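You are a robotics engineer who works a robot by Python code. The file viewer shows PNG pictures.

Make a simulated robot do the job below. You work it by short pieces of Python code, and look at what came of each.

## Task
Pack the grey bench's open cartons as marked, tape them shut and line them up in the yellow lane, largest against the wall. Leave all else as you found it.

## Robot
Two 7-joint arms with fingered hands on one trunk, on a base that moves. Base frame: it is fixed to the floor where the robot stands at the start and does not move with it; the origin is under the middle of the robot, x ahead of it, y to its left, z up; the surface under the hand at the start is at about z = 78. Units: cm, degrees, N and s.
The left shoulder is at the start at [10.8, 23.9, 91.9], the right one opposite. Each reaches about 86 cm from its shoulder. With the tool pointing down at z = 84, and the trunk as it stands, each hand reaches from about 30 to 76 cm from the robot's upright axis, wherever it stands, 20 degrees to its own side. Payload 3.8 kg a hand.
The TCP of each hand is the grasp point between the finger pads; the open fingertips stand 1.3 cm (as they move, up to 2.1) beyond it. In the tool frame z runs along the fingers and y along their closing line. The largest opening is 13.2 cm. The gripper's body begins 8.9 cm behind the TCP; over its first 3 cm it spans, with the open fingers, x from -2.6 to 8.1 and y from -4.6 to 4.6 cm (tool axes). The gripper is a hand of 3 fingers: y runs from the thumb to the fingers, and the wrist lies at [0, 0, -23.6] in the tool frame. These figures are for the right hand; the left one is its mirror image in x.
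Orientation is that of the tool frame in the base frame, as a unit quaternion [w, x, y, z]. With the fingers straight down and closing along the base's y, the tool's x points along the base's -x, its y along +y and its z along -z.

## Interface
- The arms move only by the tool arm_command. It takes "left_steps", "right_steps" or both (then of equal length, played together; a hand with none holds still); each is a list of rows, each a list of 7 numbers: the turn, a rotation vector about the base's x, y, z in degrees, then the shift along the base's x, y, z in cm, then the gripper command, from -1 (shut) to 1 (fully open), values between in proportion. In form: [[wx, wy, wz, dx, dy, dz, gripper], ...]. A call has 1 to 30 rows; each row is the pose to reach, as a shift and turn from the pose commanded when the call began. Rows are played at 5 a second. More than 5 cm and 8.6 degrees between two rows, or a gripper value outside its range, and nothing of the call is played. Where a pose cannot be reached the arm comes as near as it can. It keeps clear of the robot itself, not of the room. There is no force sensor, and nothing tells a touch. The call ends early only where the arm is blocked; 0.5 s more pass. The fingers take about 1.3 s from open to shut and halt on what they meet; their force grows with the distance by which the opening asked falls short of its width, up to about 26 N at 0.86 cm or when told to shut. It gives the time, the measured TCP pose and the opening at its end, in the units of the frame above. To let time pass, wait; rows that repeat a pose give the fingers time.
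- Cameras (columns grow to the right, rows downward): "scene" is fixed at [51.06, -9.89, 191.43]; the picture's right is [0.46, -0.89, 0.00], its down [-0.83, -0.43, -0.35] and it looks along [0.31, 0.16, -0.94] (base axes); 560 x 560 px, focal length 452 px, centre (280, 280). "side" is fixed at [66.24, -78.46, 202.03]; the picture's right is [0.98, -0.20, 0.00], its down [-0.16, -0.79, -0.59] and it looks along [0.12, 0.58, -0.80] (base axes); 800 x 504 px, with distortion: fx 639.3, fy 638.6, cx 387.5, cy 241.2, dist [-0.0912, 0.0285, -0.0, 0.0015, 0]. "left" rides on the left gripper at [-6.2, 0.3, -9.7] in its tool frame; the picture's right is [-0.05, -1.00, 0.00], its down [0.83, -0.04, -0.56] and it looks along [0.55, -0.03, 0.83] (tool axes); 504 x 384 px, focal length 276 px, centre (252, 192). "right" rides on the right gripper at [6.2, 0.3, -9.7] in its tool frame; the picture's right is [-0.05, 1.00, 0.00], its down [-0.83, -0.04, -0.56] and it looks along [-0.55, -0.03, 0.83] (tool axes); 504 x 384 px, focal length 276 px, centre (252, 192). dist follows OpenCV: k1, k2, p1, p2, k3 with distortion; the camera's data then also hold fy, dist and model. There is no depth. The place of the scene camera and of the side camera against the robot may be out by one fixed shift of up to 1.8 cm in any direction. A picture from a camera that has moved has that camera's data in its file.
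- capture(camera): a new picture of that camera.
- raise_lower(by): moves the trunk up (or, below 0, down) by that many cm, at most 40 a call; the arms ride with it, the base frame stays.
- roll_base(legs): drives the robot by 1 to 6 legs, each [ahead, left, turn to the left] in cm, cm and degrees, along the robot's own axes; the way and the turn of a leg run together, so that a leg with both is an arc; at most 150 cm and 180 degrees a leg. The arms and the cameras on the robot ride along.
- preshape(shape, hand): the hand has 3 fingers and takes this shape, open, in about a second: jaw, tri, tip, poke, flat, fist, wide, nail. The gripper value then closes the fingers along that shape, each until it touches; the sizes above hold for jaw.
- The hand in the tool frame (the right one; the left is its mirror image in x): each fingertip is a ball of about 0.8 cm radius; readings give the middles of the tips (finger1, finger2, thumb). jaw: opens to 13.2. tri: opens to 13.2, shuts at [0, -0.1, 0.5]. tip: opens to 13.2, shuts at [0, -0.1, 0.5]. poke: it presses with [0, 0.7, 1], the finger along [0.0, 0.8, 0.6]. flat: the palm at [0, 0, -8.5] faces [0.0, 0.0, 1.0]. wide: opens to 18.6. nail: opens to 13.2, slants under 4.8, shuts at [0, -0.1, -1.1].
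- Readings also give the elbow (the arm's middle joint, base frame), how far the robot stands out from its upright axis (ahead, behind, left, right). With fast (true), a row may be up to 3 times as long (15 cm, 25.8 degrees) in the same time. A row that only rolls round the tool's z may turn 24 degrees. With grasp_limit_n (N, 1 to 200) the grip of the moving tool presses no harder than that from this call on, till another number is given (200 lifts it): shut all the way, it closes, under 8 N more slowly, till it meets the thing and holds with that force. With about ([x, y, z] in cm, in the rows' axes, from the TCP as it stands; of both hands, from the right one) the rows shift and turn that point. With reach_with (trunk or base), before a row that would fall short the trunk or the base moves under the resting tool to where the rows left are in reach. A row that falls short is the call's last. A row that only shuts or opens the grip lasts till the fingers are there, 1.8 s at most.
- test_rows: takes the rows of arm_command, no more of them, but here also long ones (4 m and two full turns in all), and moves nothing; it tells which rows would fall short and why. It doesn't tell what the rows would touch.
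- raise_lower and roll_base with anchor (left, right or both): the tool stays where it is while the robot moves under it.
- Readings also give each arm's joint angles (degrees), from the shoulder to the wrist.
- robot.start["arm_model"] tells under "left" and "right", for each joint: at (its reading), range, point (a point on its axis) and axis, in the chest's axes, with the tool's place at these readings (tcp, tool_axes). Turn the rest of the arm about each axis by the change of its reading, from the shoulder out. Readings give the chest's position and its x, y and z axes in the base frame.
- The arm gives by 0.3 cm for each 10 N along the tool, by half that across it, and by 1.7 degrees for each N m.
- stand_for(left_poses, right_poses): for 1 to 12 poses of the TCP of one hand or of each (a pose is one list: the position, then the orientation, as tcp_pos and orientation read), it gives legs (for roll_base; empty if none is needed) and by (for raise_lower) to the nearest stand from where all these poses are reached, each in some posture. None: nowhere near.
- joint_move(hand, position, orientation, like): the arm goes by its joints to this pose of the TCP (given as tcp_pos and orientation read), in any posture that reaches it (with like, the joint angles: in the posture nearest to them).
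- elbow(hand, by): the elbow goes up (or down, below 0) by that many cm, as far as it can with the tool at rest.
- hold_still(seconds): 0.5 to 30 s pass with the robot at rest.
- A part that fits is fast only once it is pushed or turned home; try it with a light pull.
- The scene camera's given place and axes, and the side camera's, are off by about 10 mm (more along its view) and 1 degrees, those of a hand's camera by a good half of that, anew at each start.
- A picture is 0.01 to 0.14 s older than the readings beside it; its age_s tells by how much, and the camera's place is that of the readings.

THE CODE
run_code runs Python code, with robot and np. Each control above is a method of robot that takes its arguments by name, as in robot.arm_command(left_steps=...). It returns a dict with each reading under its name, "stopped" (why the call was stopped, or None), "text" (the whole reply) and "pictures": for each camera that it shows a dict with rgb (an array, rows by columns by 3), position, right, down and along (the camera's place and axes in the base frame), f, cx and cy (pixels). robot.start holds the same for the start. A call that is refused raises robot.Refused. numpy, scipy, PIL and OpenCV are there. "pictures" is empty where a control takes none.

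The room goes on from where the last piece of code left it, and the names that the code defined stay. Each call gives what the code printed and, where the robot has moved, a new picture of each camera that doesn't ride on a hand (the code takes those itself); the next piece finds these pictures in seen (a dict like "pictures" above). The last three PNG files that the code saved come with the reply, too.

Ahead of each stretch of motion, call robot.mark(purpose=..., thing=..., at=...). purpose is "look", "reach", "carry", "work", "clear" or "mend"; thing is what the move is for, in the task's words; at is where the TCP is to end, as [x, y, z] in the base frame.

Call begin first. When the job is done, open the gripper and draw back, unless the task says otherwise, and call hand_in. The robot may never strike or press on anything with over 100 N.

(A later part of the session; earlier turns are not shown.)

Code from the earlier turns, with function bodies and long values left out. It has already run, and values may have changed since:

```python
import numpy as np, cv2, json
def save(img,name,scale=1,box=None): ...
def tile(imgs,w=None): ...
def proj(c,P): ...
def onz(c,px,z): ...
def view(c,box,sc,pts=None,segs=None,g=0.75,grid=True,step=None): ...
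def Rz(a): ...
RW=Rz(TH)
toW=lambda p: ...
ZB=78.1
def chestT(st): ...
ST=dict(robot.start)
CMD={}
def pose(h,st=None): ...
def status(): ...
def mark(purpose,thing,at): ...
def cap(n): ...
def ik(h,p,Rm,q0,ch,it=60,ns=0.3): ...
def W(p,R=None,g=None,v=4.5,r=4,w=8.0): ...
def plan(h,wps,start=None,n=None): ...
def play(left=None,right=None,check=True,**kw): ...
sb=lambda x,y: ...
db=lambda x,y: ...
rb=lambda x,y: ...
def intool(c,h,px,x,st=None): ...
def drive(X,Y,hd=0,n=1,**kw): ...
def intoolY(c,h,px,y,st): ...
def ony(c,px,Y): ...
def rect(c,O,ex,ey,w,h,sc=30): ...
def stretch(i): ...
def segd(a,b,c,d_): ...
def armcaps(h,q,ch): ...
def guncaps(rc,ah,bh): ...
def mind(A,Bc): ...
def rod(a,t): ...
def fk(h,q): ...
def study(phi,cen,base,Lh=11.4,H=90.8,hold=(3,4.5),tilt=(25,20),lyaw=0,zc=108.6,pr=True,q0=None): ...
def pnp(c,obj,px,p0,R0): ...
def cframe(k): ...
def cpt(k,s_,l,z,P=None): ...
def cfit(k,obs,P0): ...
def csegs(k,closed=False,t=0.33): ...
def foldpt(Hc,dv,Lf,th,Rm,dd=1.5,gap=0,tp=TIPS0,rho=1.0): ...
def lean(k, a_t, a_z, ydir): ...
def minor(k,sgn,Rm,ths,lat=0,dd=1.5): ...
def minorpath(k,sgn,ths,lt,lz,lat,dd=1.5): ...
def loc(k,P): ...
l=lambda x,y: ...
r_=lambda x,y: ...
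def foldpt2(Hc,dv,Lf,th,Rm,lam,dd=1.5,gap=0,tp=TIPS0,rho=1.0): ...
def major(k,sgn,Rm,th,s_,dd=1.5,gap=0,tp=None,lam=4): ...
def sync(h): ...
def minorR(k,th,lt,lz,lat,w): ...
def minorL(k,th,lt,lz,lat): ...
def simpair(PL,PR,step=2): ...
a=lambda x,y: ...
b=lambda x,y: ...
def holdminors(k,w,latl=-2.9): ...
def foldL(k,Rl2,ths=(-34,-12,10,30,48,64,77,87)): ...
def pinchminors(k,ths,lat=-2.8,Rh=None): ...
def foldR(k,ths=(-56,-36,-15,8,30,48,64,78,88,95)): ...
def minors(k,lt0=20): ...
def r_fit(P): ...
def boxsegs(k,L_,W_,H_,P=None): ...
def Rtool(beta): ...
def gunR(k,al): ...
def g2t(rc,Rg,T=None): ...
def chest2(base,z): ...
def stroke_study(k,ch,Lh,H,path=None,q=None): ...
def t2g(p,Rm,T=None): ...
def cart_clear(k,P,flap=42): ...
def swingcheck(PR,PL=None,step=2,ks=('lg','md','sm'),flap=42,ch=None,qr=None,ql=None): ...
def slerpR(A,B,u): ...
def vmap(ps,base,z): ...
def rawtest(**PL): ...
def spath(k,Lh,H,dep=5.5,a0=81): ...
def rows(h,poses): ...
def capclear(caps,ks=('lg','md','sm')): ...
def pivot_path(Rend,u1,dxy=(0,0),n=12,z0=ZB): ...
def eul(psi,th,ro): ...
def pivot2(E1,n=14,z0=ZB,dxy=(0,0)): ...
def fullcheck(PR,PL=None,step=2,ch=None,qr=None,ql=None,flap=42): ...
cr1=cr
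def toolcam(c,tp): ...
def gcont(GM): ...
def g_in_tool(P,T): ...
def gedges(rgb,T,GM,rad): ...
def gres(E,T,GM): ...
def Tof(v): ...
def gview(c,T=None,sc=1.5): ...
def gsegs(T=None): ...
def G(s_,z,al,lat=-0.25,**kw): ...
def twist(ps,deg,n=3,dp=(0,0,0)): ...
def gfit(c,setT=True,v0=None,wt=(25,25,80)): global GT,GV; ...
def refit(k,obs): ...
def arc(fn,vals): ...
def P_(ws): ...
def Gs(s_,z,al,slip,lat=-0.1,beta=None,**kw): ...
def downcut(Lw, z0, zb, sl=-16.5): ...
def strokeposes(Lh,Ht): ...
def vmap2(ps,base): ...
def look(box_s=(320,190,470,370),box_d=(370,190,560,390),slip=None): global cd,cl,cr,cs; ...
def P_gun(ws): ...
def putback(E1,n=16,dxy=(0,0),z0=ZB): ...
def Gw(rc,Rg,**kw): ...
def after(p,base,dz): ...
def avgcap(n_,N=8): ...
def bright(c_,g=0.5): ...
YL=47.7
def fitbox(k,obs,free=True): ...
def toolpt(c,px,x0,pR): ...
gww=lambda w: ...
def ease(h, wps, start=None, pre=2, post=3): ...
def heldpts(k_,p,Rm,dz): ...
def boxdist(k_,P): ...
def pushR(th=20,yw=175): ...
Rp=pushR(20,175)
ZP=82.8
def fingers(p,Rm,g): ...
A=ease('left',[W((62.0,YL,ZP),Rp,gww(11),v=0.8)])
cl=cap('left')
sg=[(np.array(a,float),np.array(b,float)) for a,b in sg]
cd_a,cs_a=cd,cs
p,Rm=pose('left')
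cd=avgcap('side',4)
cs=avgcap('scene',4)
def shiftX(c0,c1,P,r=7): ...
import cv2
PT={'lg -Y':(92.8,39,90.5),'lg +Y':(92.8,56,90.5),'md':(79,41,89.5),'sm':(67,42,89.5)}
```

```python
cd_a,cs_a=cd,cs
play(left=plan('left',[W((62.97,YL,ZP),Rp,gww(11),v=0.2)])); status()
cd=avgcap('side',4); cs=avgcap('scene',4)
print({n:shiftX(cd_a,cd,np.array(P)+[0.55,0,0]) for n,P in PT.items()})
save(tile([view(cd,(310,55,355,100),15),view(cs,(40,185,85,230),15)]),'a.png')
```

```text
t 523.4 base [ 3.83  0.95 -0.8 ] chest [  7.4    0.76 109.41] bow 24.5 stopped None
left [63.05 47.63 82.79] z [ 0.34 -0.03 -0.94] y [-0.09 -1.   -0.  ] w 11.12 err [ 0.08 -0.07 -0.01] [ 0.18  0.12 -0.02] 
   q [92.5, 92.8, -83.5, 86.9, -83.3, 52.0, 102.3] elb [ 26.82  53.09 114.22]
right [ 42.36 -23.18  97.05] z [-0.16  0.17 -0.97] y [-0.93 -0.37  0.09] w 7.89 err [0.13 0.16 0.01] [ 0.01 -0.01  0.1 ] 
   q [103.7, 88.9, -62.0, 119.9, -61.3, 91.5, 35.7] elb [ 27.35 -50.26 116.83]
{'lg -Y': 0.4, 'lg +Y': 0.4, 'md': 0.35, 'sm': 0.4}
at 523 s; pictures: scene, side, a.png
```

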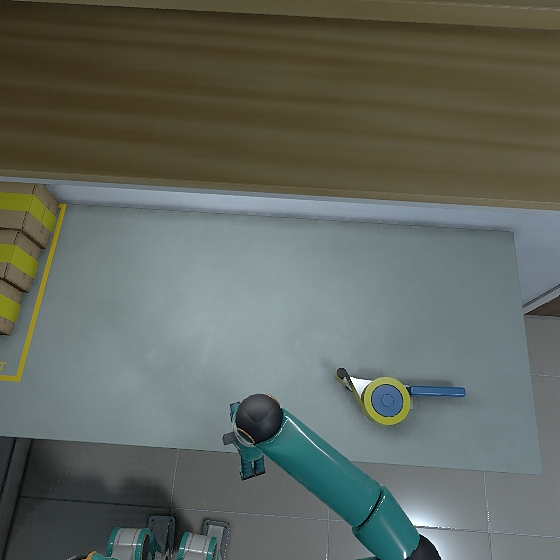

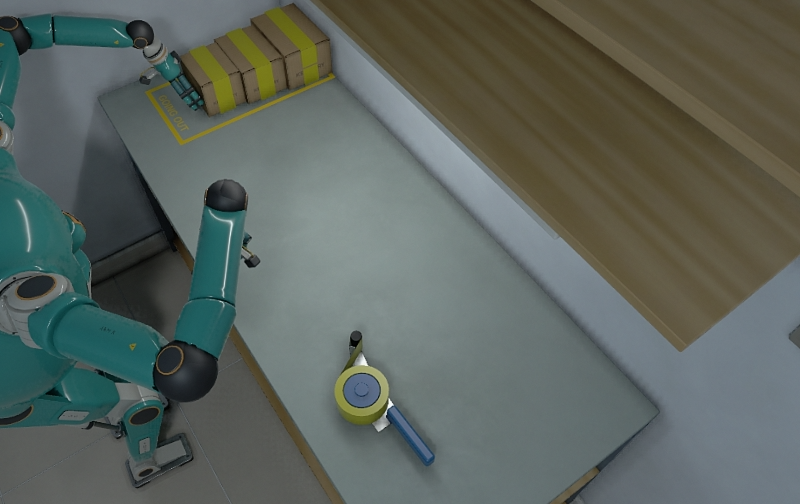

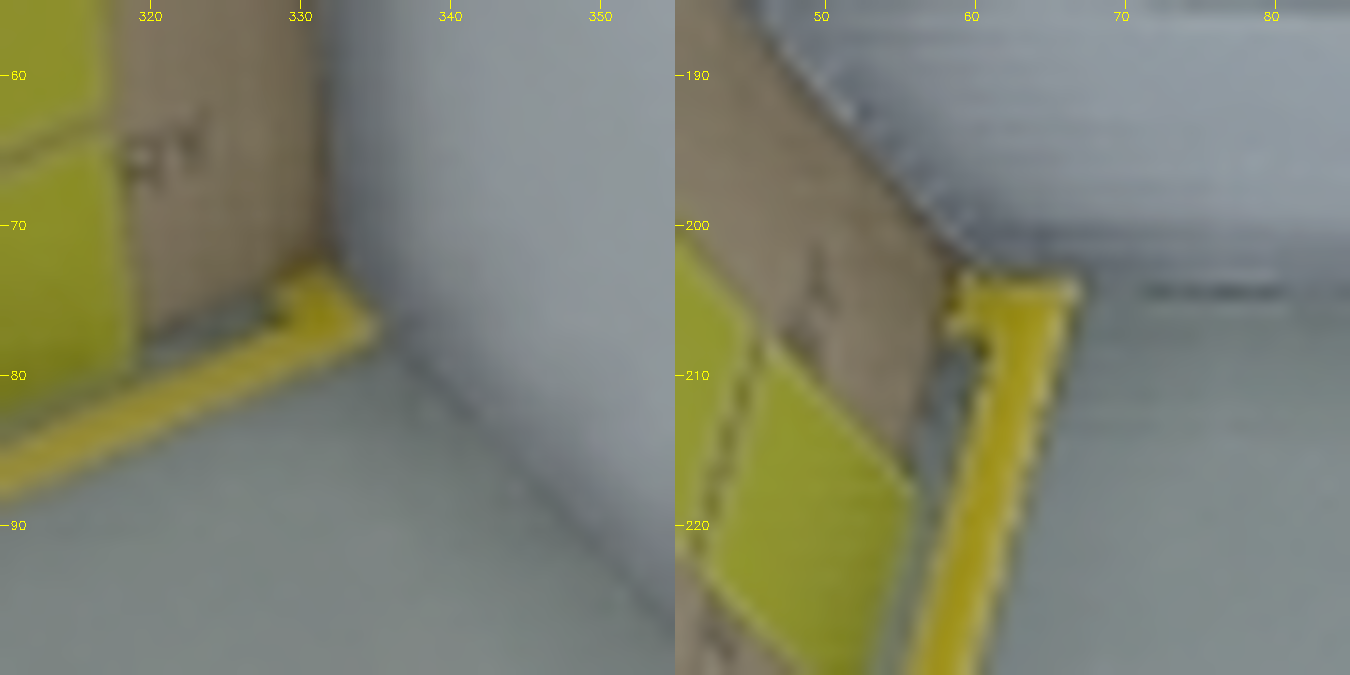

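```python
cands=[]
pool={n:v for n,v in globals().items() if isinstance(v,dict) and 'rgb' in v}
for n,v in list(pool.items()):
    try:
        uv=np.ravel(proj(v,np.array([103,45,108.])))[:2]; H_,W_=v['rgb'].shape[:2]
        pos=toW(np.array(v['position'])) if 'position' in v else None
        al=RW.T@np.array(v['along']); front=(np.array([103,45,108.])-pos)@al
        if front>5 and 0<uv[0]<W_ and 0<uv[1]<H_: cands.append(n); print(n,np.round(uv),np.round(pos),v['rgb'].shape)
    except Exception as e: print(n,'err',e)
crn=cap('right'); cln=cap('left')
save(tile([view(crn,(0,0,504,384),1.4),view(cln,(0,0,504,384),1.4)]),'a.png')
save(tile([view(cd,(620,360,720,450),7),view(cs,(480,200,560,330),5)]),'b.png')
```

```text
v [437.  43.] [ 30. -98. 202.] (504, 800, 3)
S0 [173. 117.] [ 43. -29. 191.] (560, 560, 3)
D0 [437.  43.] [ 30. -98. 202.] (504, 800, 3)
cr1 [463. 128.] [ 25. -69. 114.] (384, 504, 3)
avg [463. 128.] [ 25. -69. 114.] (384, 504, 3)
at 523 s; pictures: a.png, b.png
```

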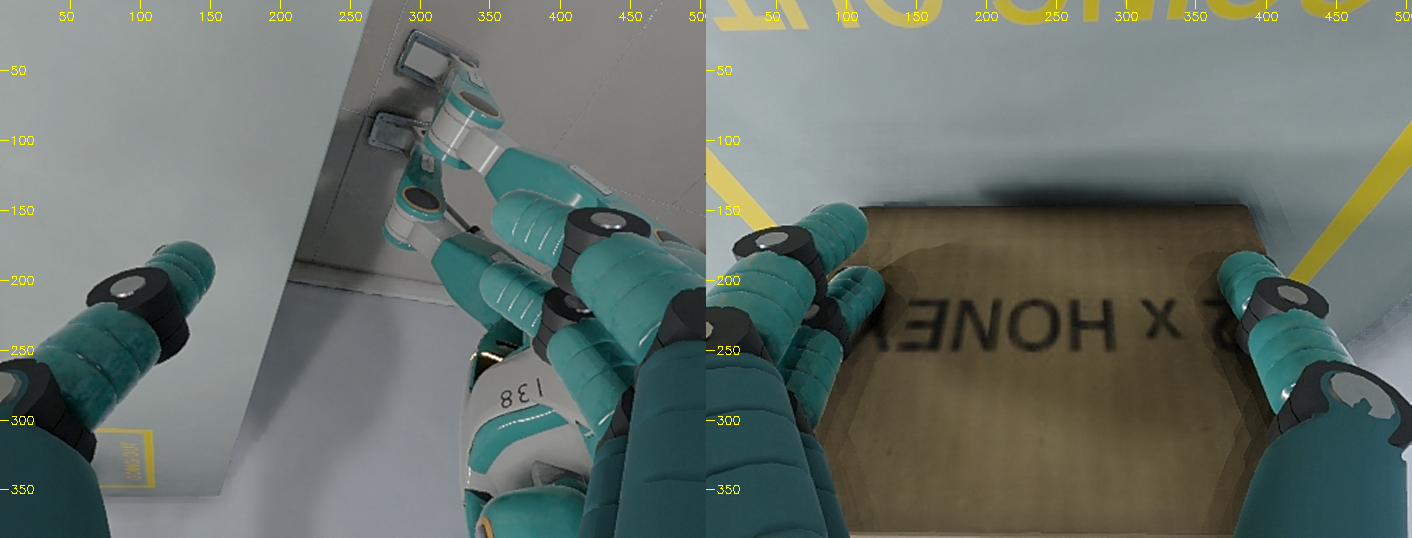

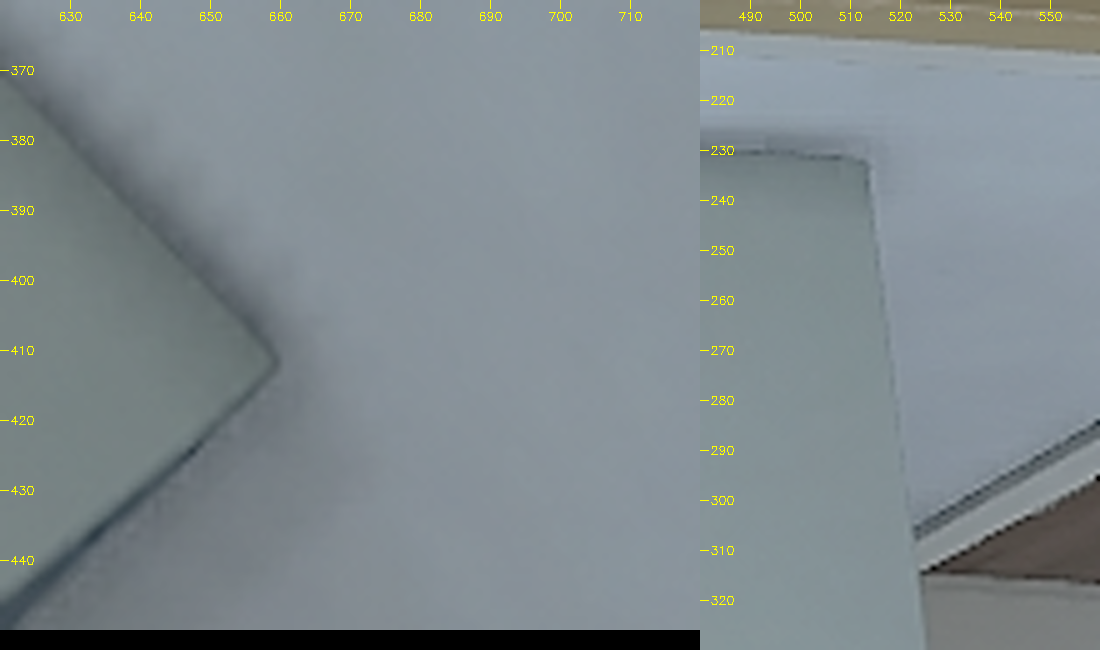

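```python
for px in[(530,315),(545,315.8),(558,316.6)]: print('door sill',np.round(onz(cs,px,0),1))
for px in[(513.5,232.5),(490,230.5),(300,217.5),(80,204.5)]: print('bench edge scene',np.round(onz(cs,px,ZB),2))
for px in[(660,411),(620,370),(350,93)]: print('bench edge side',np.round(onz(cd,px,ZB),2))
save(tile([view(cd,(600,0,800,370),2.5),view(cd,(560,420,680,504),6)]),'a.png')
save(tile([view(cr1,(0,0,504,384),2)]),'b.png')
```

```text
door sill [ 104.4 -136.7    0. ]
door sill [ 104.5 -143.2    0. ]
door sill [ 104.5 -148.8    0. ]
bench edge scene [102.73 -91.8   78.1 ]
bench edge scene [102.91 -85.32  78.1 ]
bench edge scene [103.39 -32.17  78.1 ]
bench edge scene [103.31  30.7   78.1 ]
bench edge side [103.08 -91.86  78.1 ]
bench edge side [102.97 -80.51  78.1 ]
bench edge side [102.76  25.75  78.1 ]
at 523 s; pictures: a.png, b.png
```

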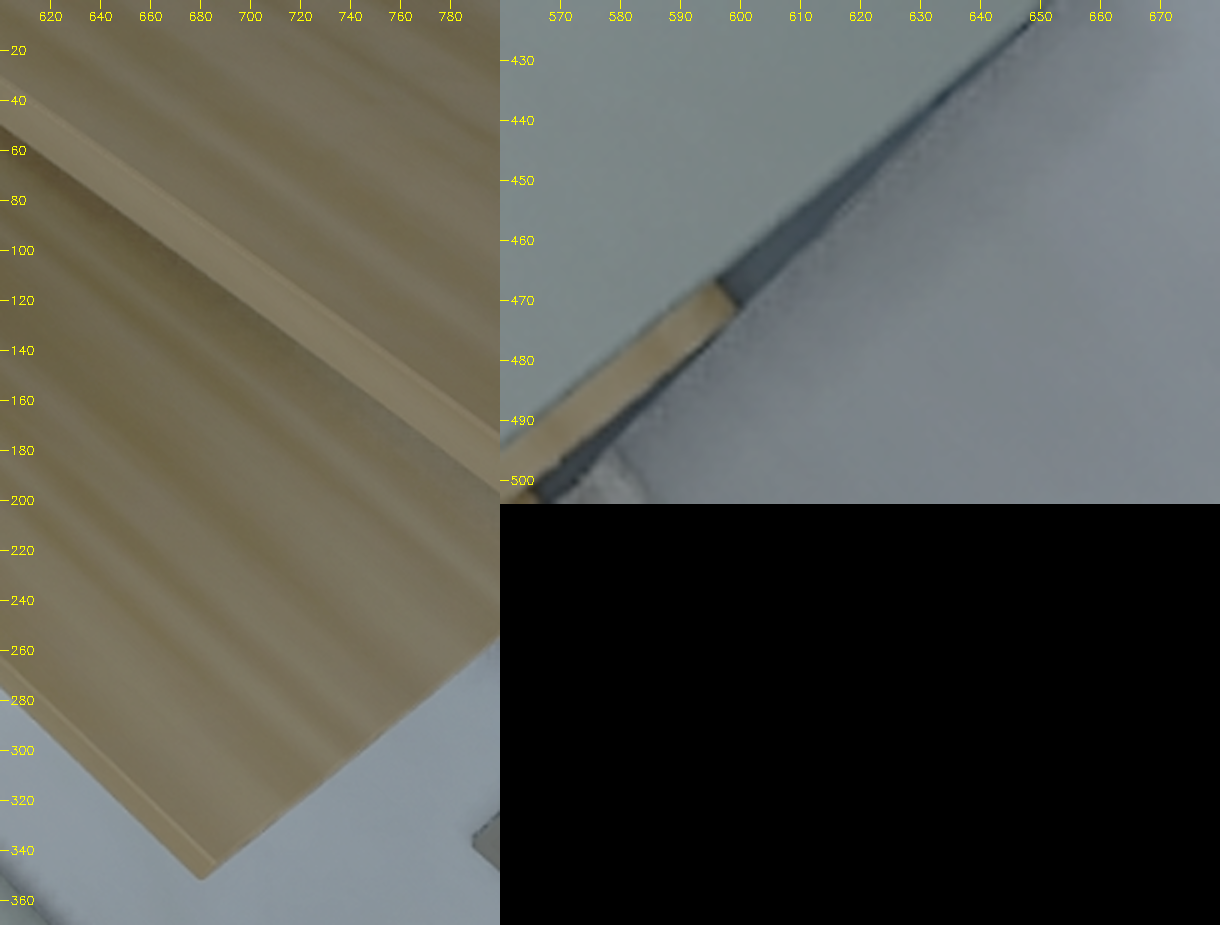

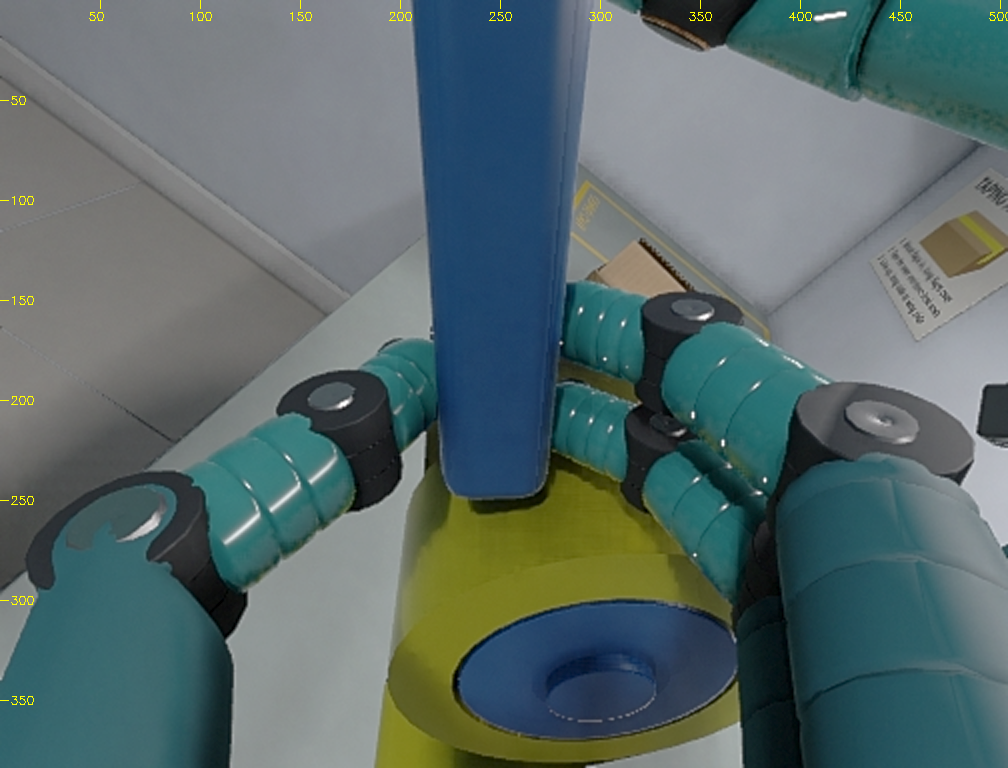

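```python
cd_a,cs_a=cd,cs
play(left=plan('left',[W((63.55,YL,ZP),Rp,gww(11),v=0.2)])); status()
cd=avgcap('side',4); cs=avgcap('scene',4)
print({n:shiftX(cd_a,cd,np.array(P)+[0.95,0,0]) for n,P in PT.items()})
save(tile([view(cd,(310,55,355,100),15),view(cs,(40,185,85,230),15)]),'a.png')
```

```text
t 524.6 base [ 3.83  0.95 -0.8 ] chest [  7.3    0.71 109.43] bow 24.5 stopped None
left [63.05 47.8  82.84] z [ 0.33 -0.02 -0.94] y [-0.09 -1.   -0.01] w 10.91 err [-0.5   0.1   0.04] [ 0.44  0.65 -0.  ] 
   q [92.6, 92.0, -83.4, 85.8, -83.3, 52.7, 102.0] elb [ 27.13  52.91 113.72]
right [ 42.33 -23.31  96.94] z [-0.16  0.17 -0.97] y [-0.93 -0.37  0.09] w 7.89 err [ 0.1   0.03 -0.1 ] [0. 0. 0.] 
   q [103.7, 88.9, -62.0, 119.9, -61.3, 91.5, 35.7] elb [ 27.35 -50.26 116.83]
{'lg -Y': 0.15, 'lg +Y': 0.1, 'md': 0.1, 'sm': 0.15}
at 525 s; pictures: scene, side, a.png
```

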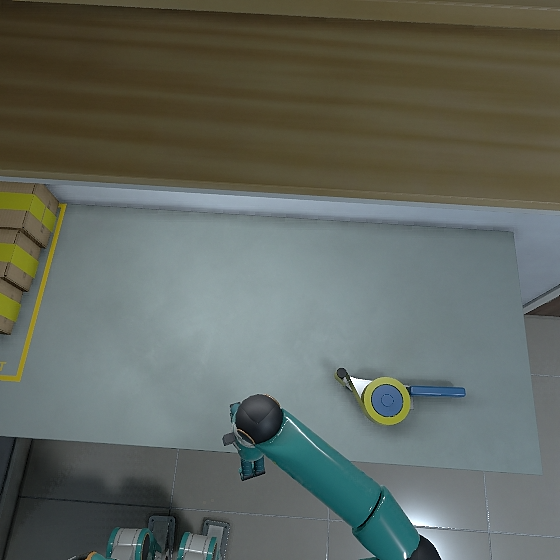

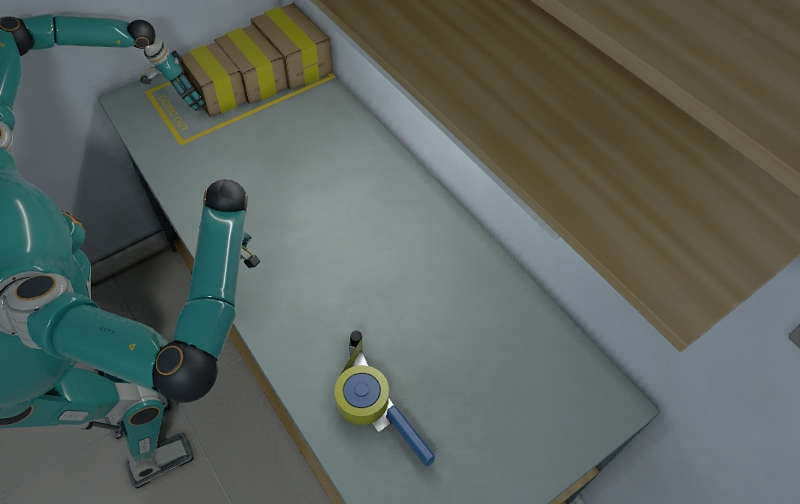

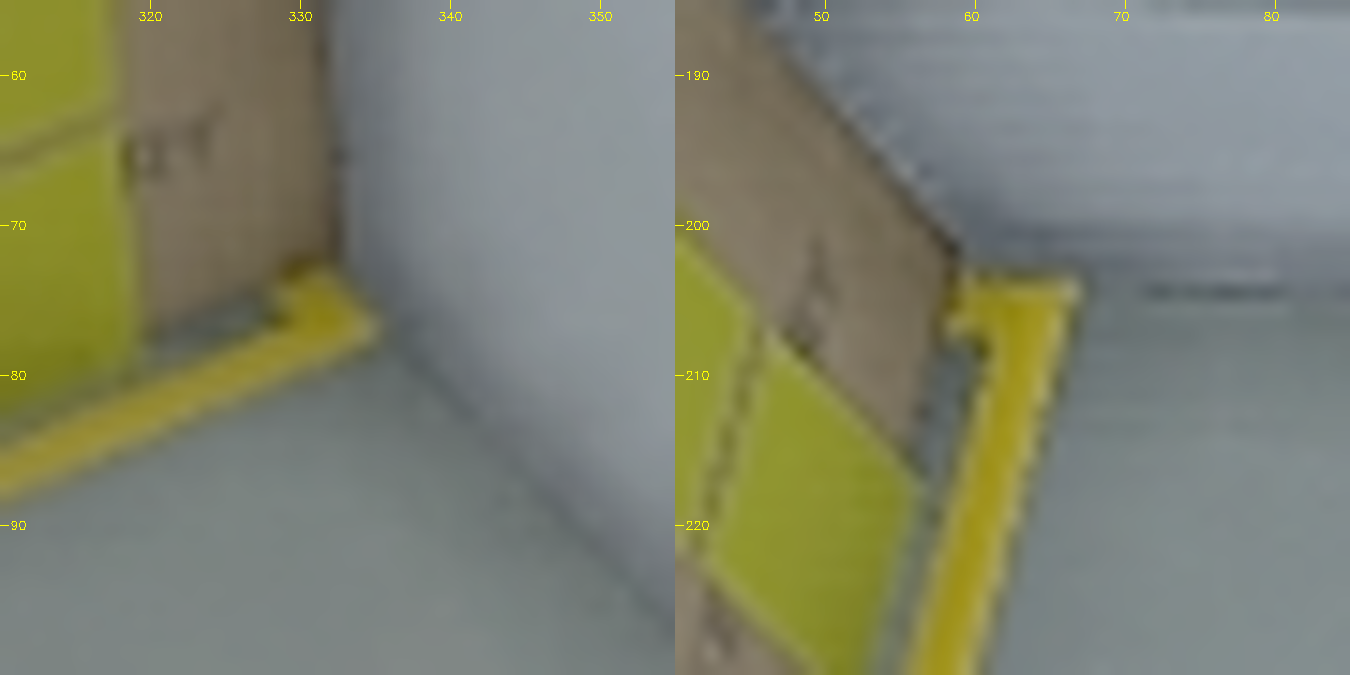

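```python
cd_a=cd
A=ease('left',[W((57,YL,ZP+0.8),Rp,gww(11),v=2,r=3),W((46,37,98),Rz(-10)@Rp,gww(14),v=3.5)])
ch=chestT(ST); q=ST['left_joint angles']; ys=[]
for p in A[::3]+A[-1:]:
    q,e,el=ik('left',p[0],p[1],q,ch); ys.append(round(float(el[1]),1))
print(ys)
RR=plan('right',[W(CMD['right'][0],CMD['right'][1],1.0)],n=len(A))
mark('clear','row of cartons',A[-1][0])
play(left=A,right=RR); status()
cd=avgcap('side',4); cs=avgcap('scene',4); cl=cap('left')
print({n:shiftX(cd_a,cd,np.array(P)+[1.1,0,0]) for n,P in PT.items()})
save(tile([view(cd,(135,0,345,150),5.2),view(cs,(0,175,90,390),3.6)]),'a.png')
save(tile([view(cl,(0,0,504,384),1.8),view(cs,(320,340,490,450),3.5)]),'b.png')
```

```text
[52.9, 54.3, 54.9, 54.8, 54.5, 54.5]
t 527.9 base [ 3.83  0.95 -0.8 ] chest [  7.42   0.84 109.4 ] bow 24.6 stopped None
left [46.04 37.12 97.87] z [ 0.33 -0.09 -0.94] y [-0.26 -0.97 -0.  ] w 13.78 err [ 0.04  0.12 -0.13] [0.16 0.08 0.13] 
   q [100.1, 120.1, -66.7, 130.3, -76.3, 68.3, 113.7] elb [ 13.03  54.53 121.03]
right [ 42.4  -23.33  97.04] z [-0.16  0.17 -0.97] y [-0.92 -0.37  0.09] w 13.15 err [0.18 0.01 0.  ] [0.09 0.07 0.11] 
   q [103.7, 88.9, -62.0, 119.9, -61.3, 91.5, 35.7] elb [ 27.35 -50.26 116.83]
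{'lg -Y': -0.0, 'lg +Y': -0.0, 'md': -0.0, 'sm': -0.0}
at 528 s; pictures: scene, side, a.png, b.png
```

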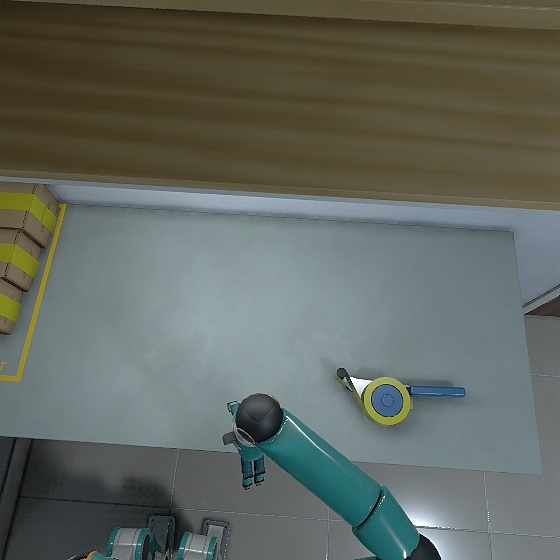

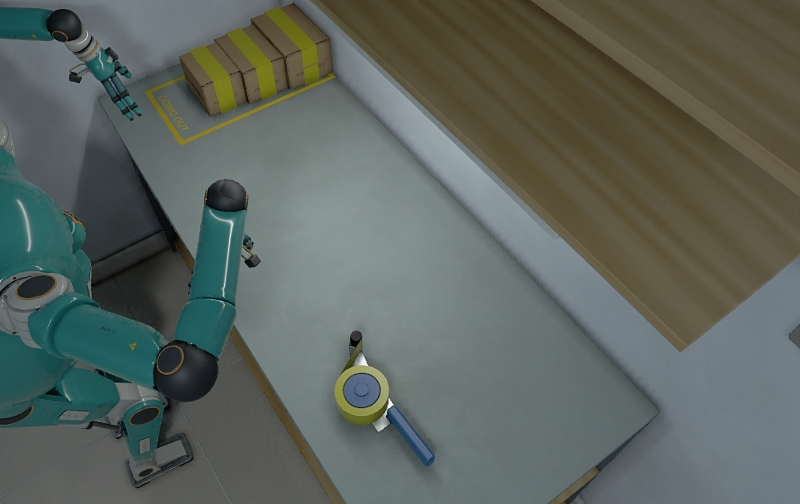

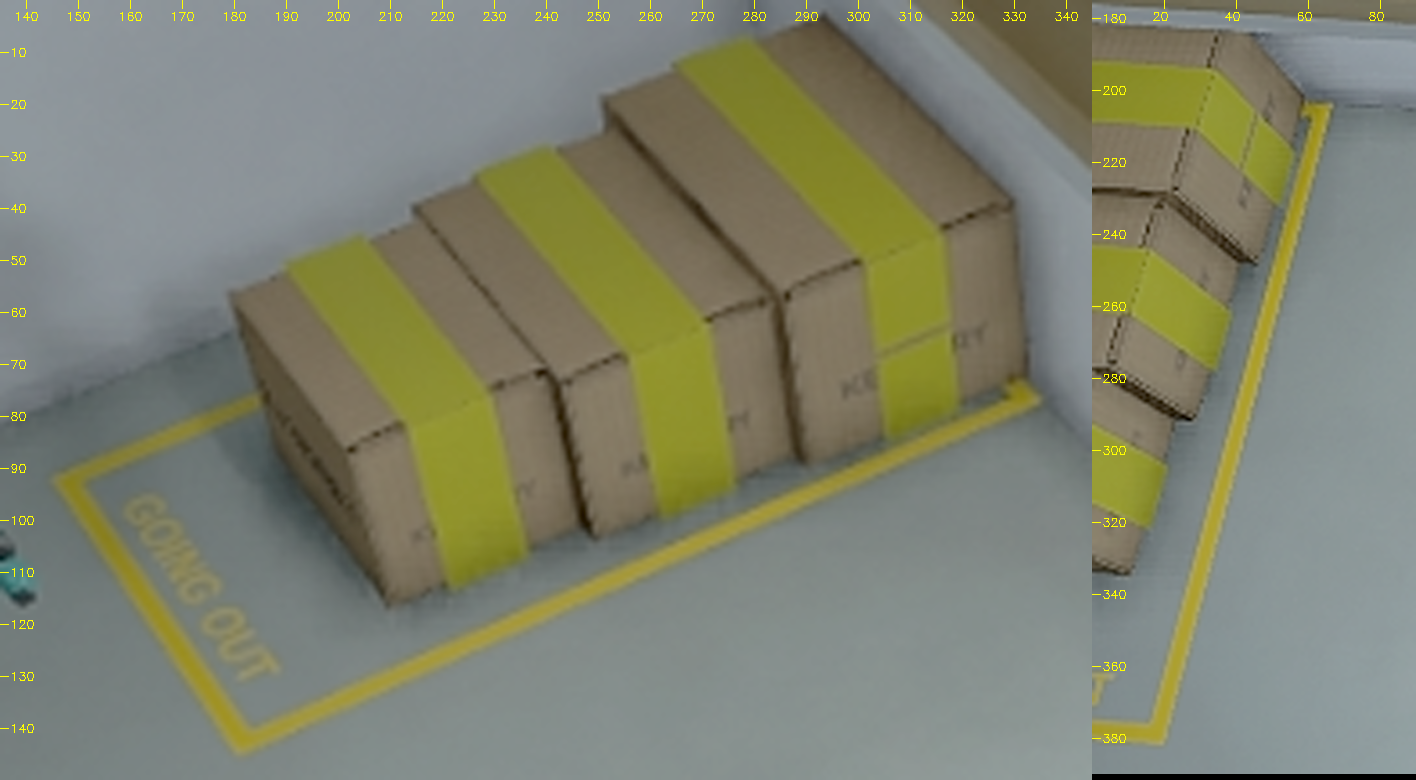

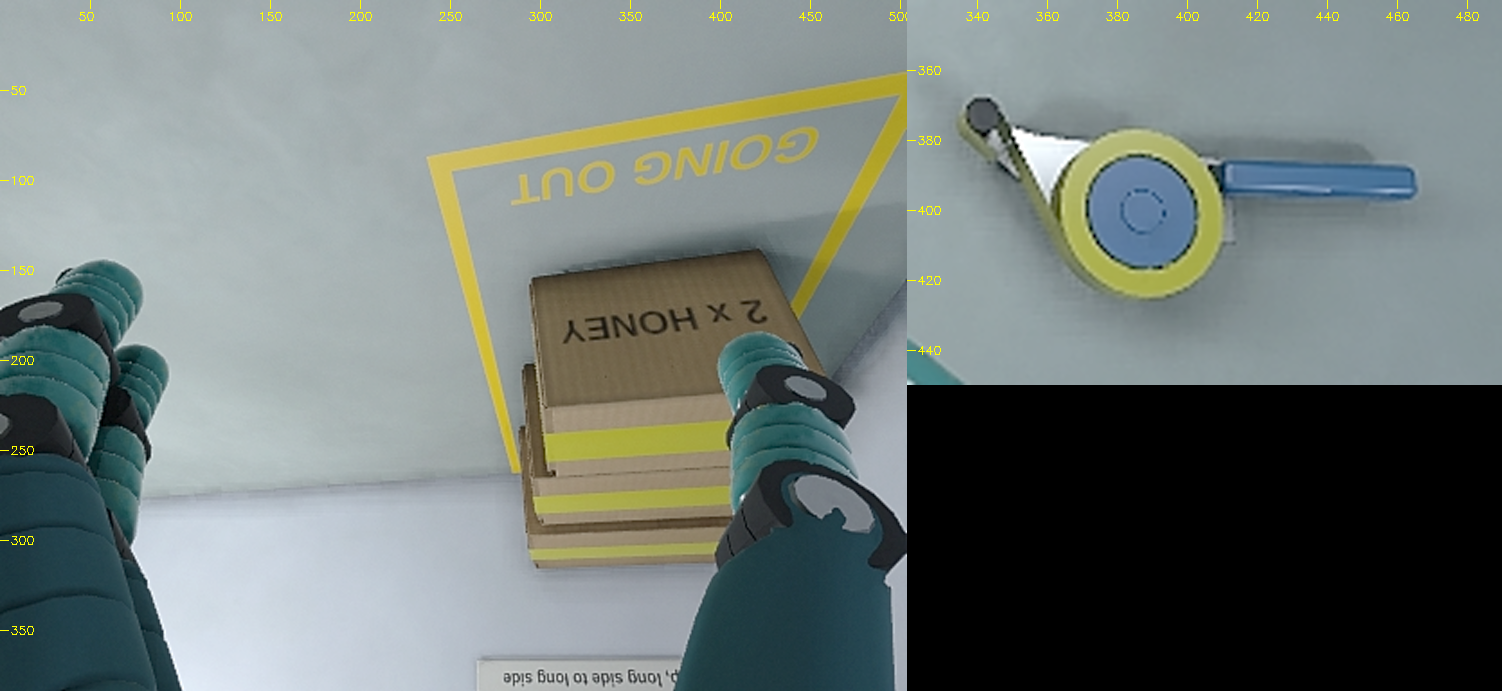

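```python
s0=robot.start['pictures']['scene']['rgb']; d0=robot.start['pictures']['side']['rgb']
a=dict(cs); a['rgb']=s0; b=dict(cd); b['rgb']=d0
save(tile([view(a,(0,170,560,490),1.4),view(cs,(0,170,560,490),1.4)]),'a.png')
save(tile([view(a,(320,340,490,450),4),view(cs,(320,340,490,450),4)]),'b.png')
```

```text
at 528 s; pictures: a.png, b.png
```

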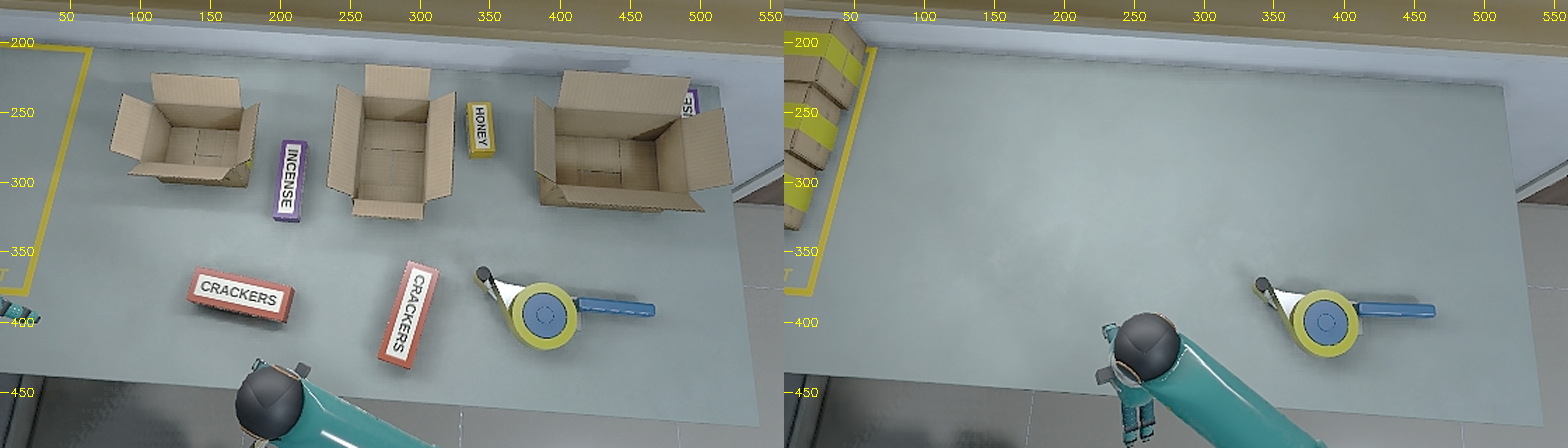

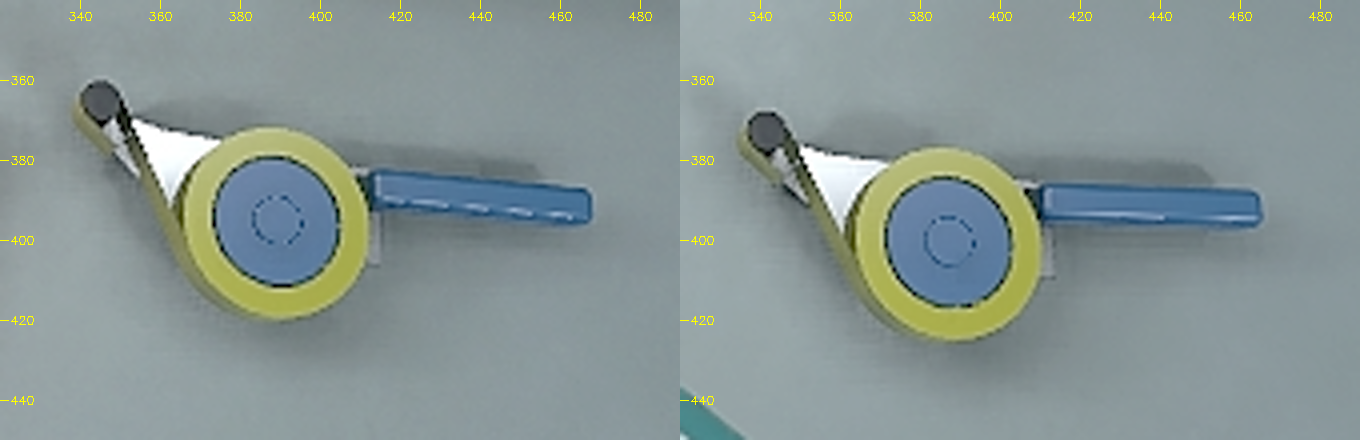

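Request:
hand_in()

```text
Handed in.
```

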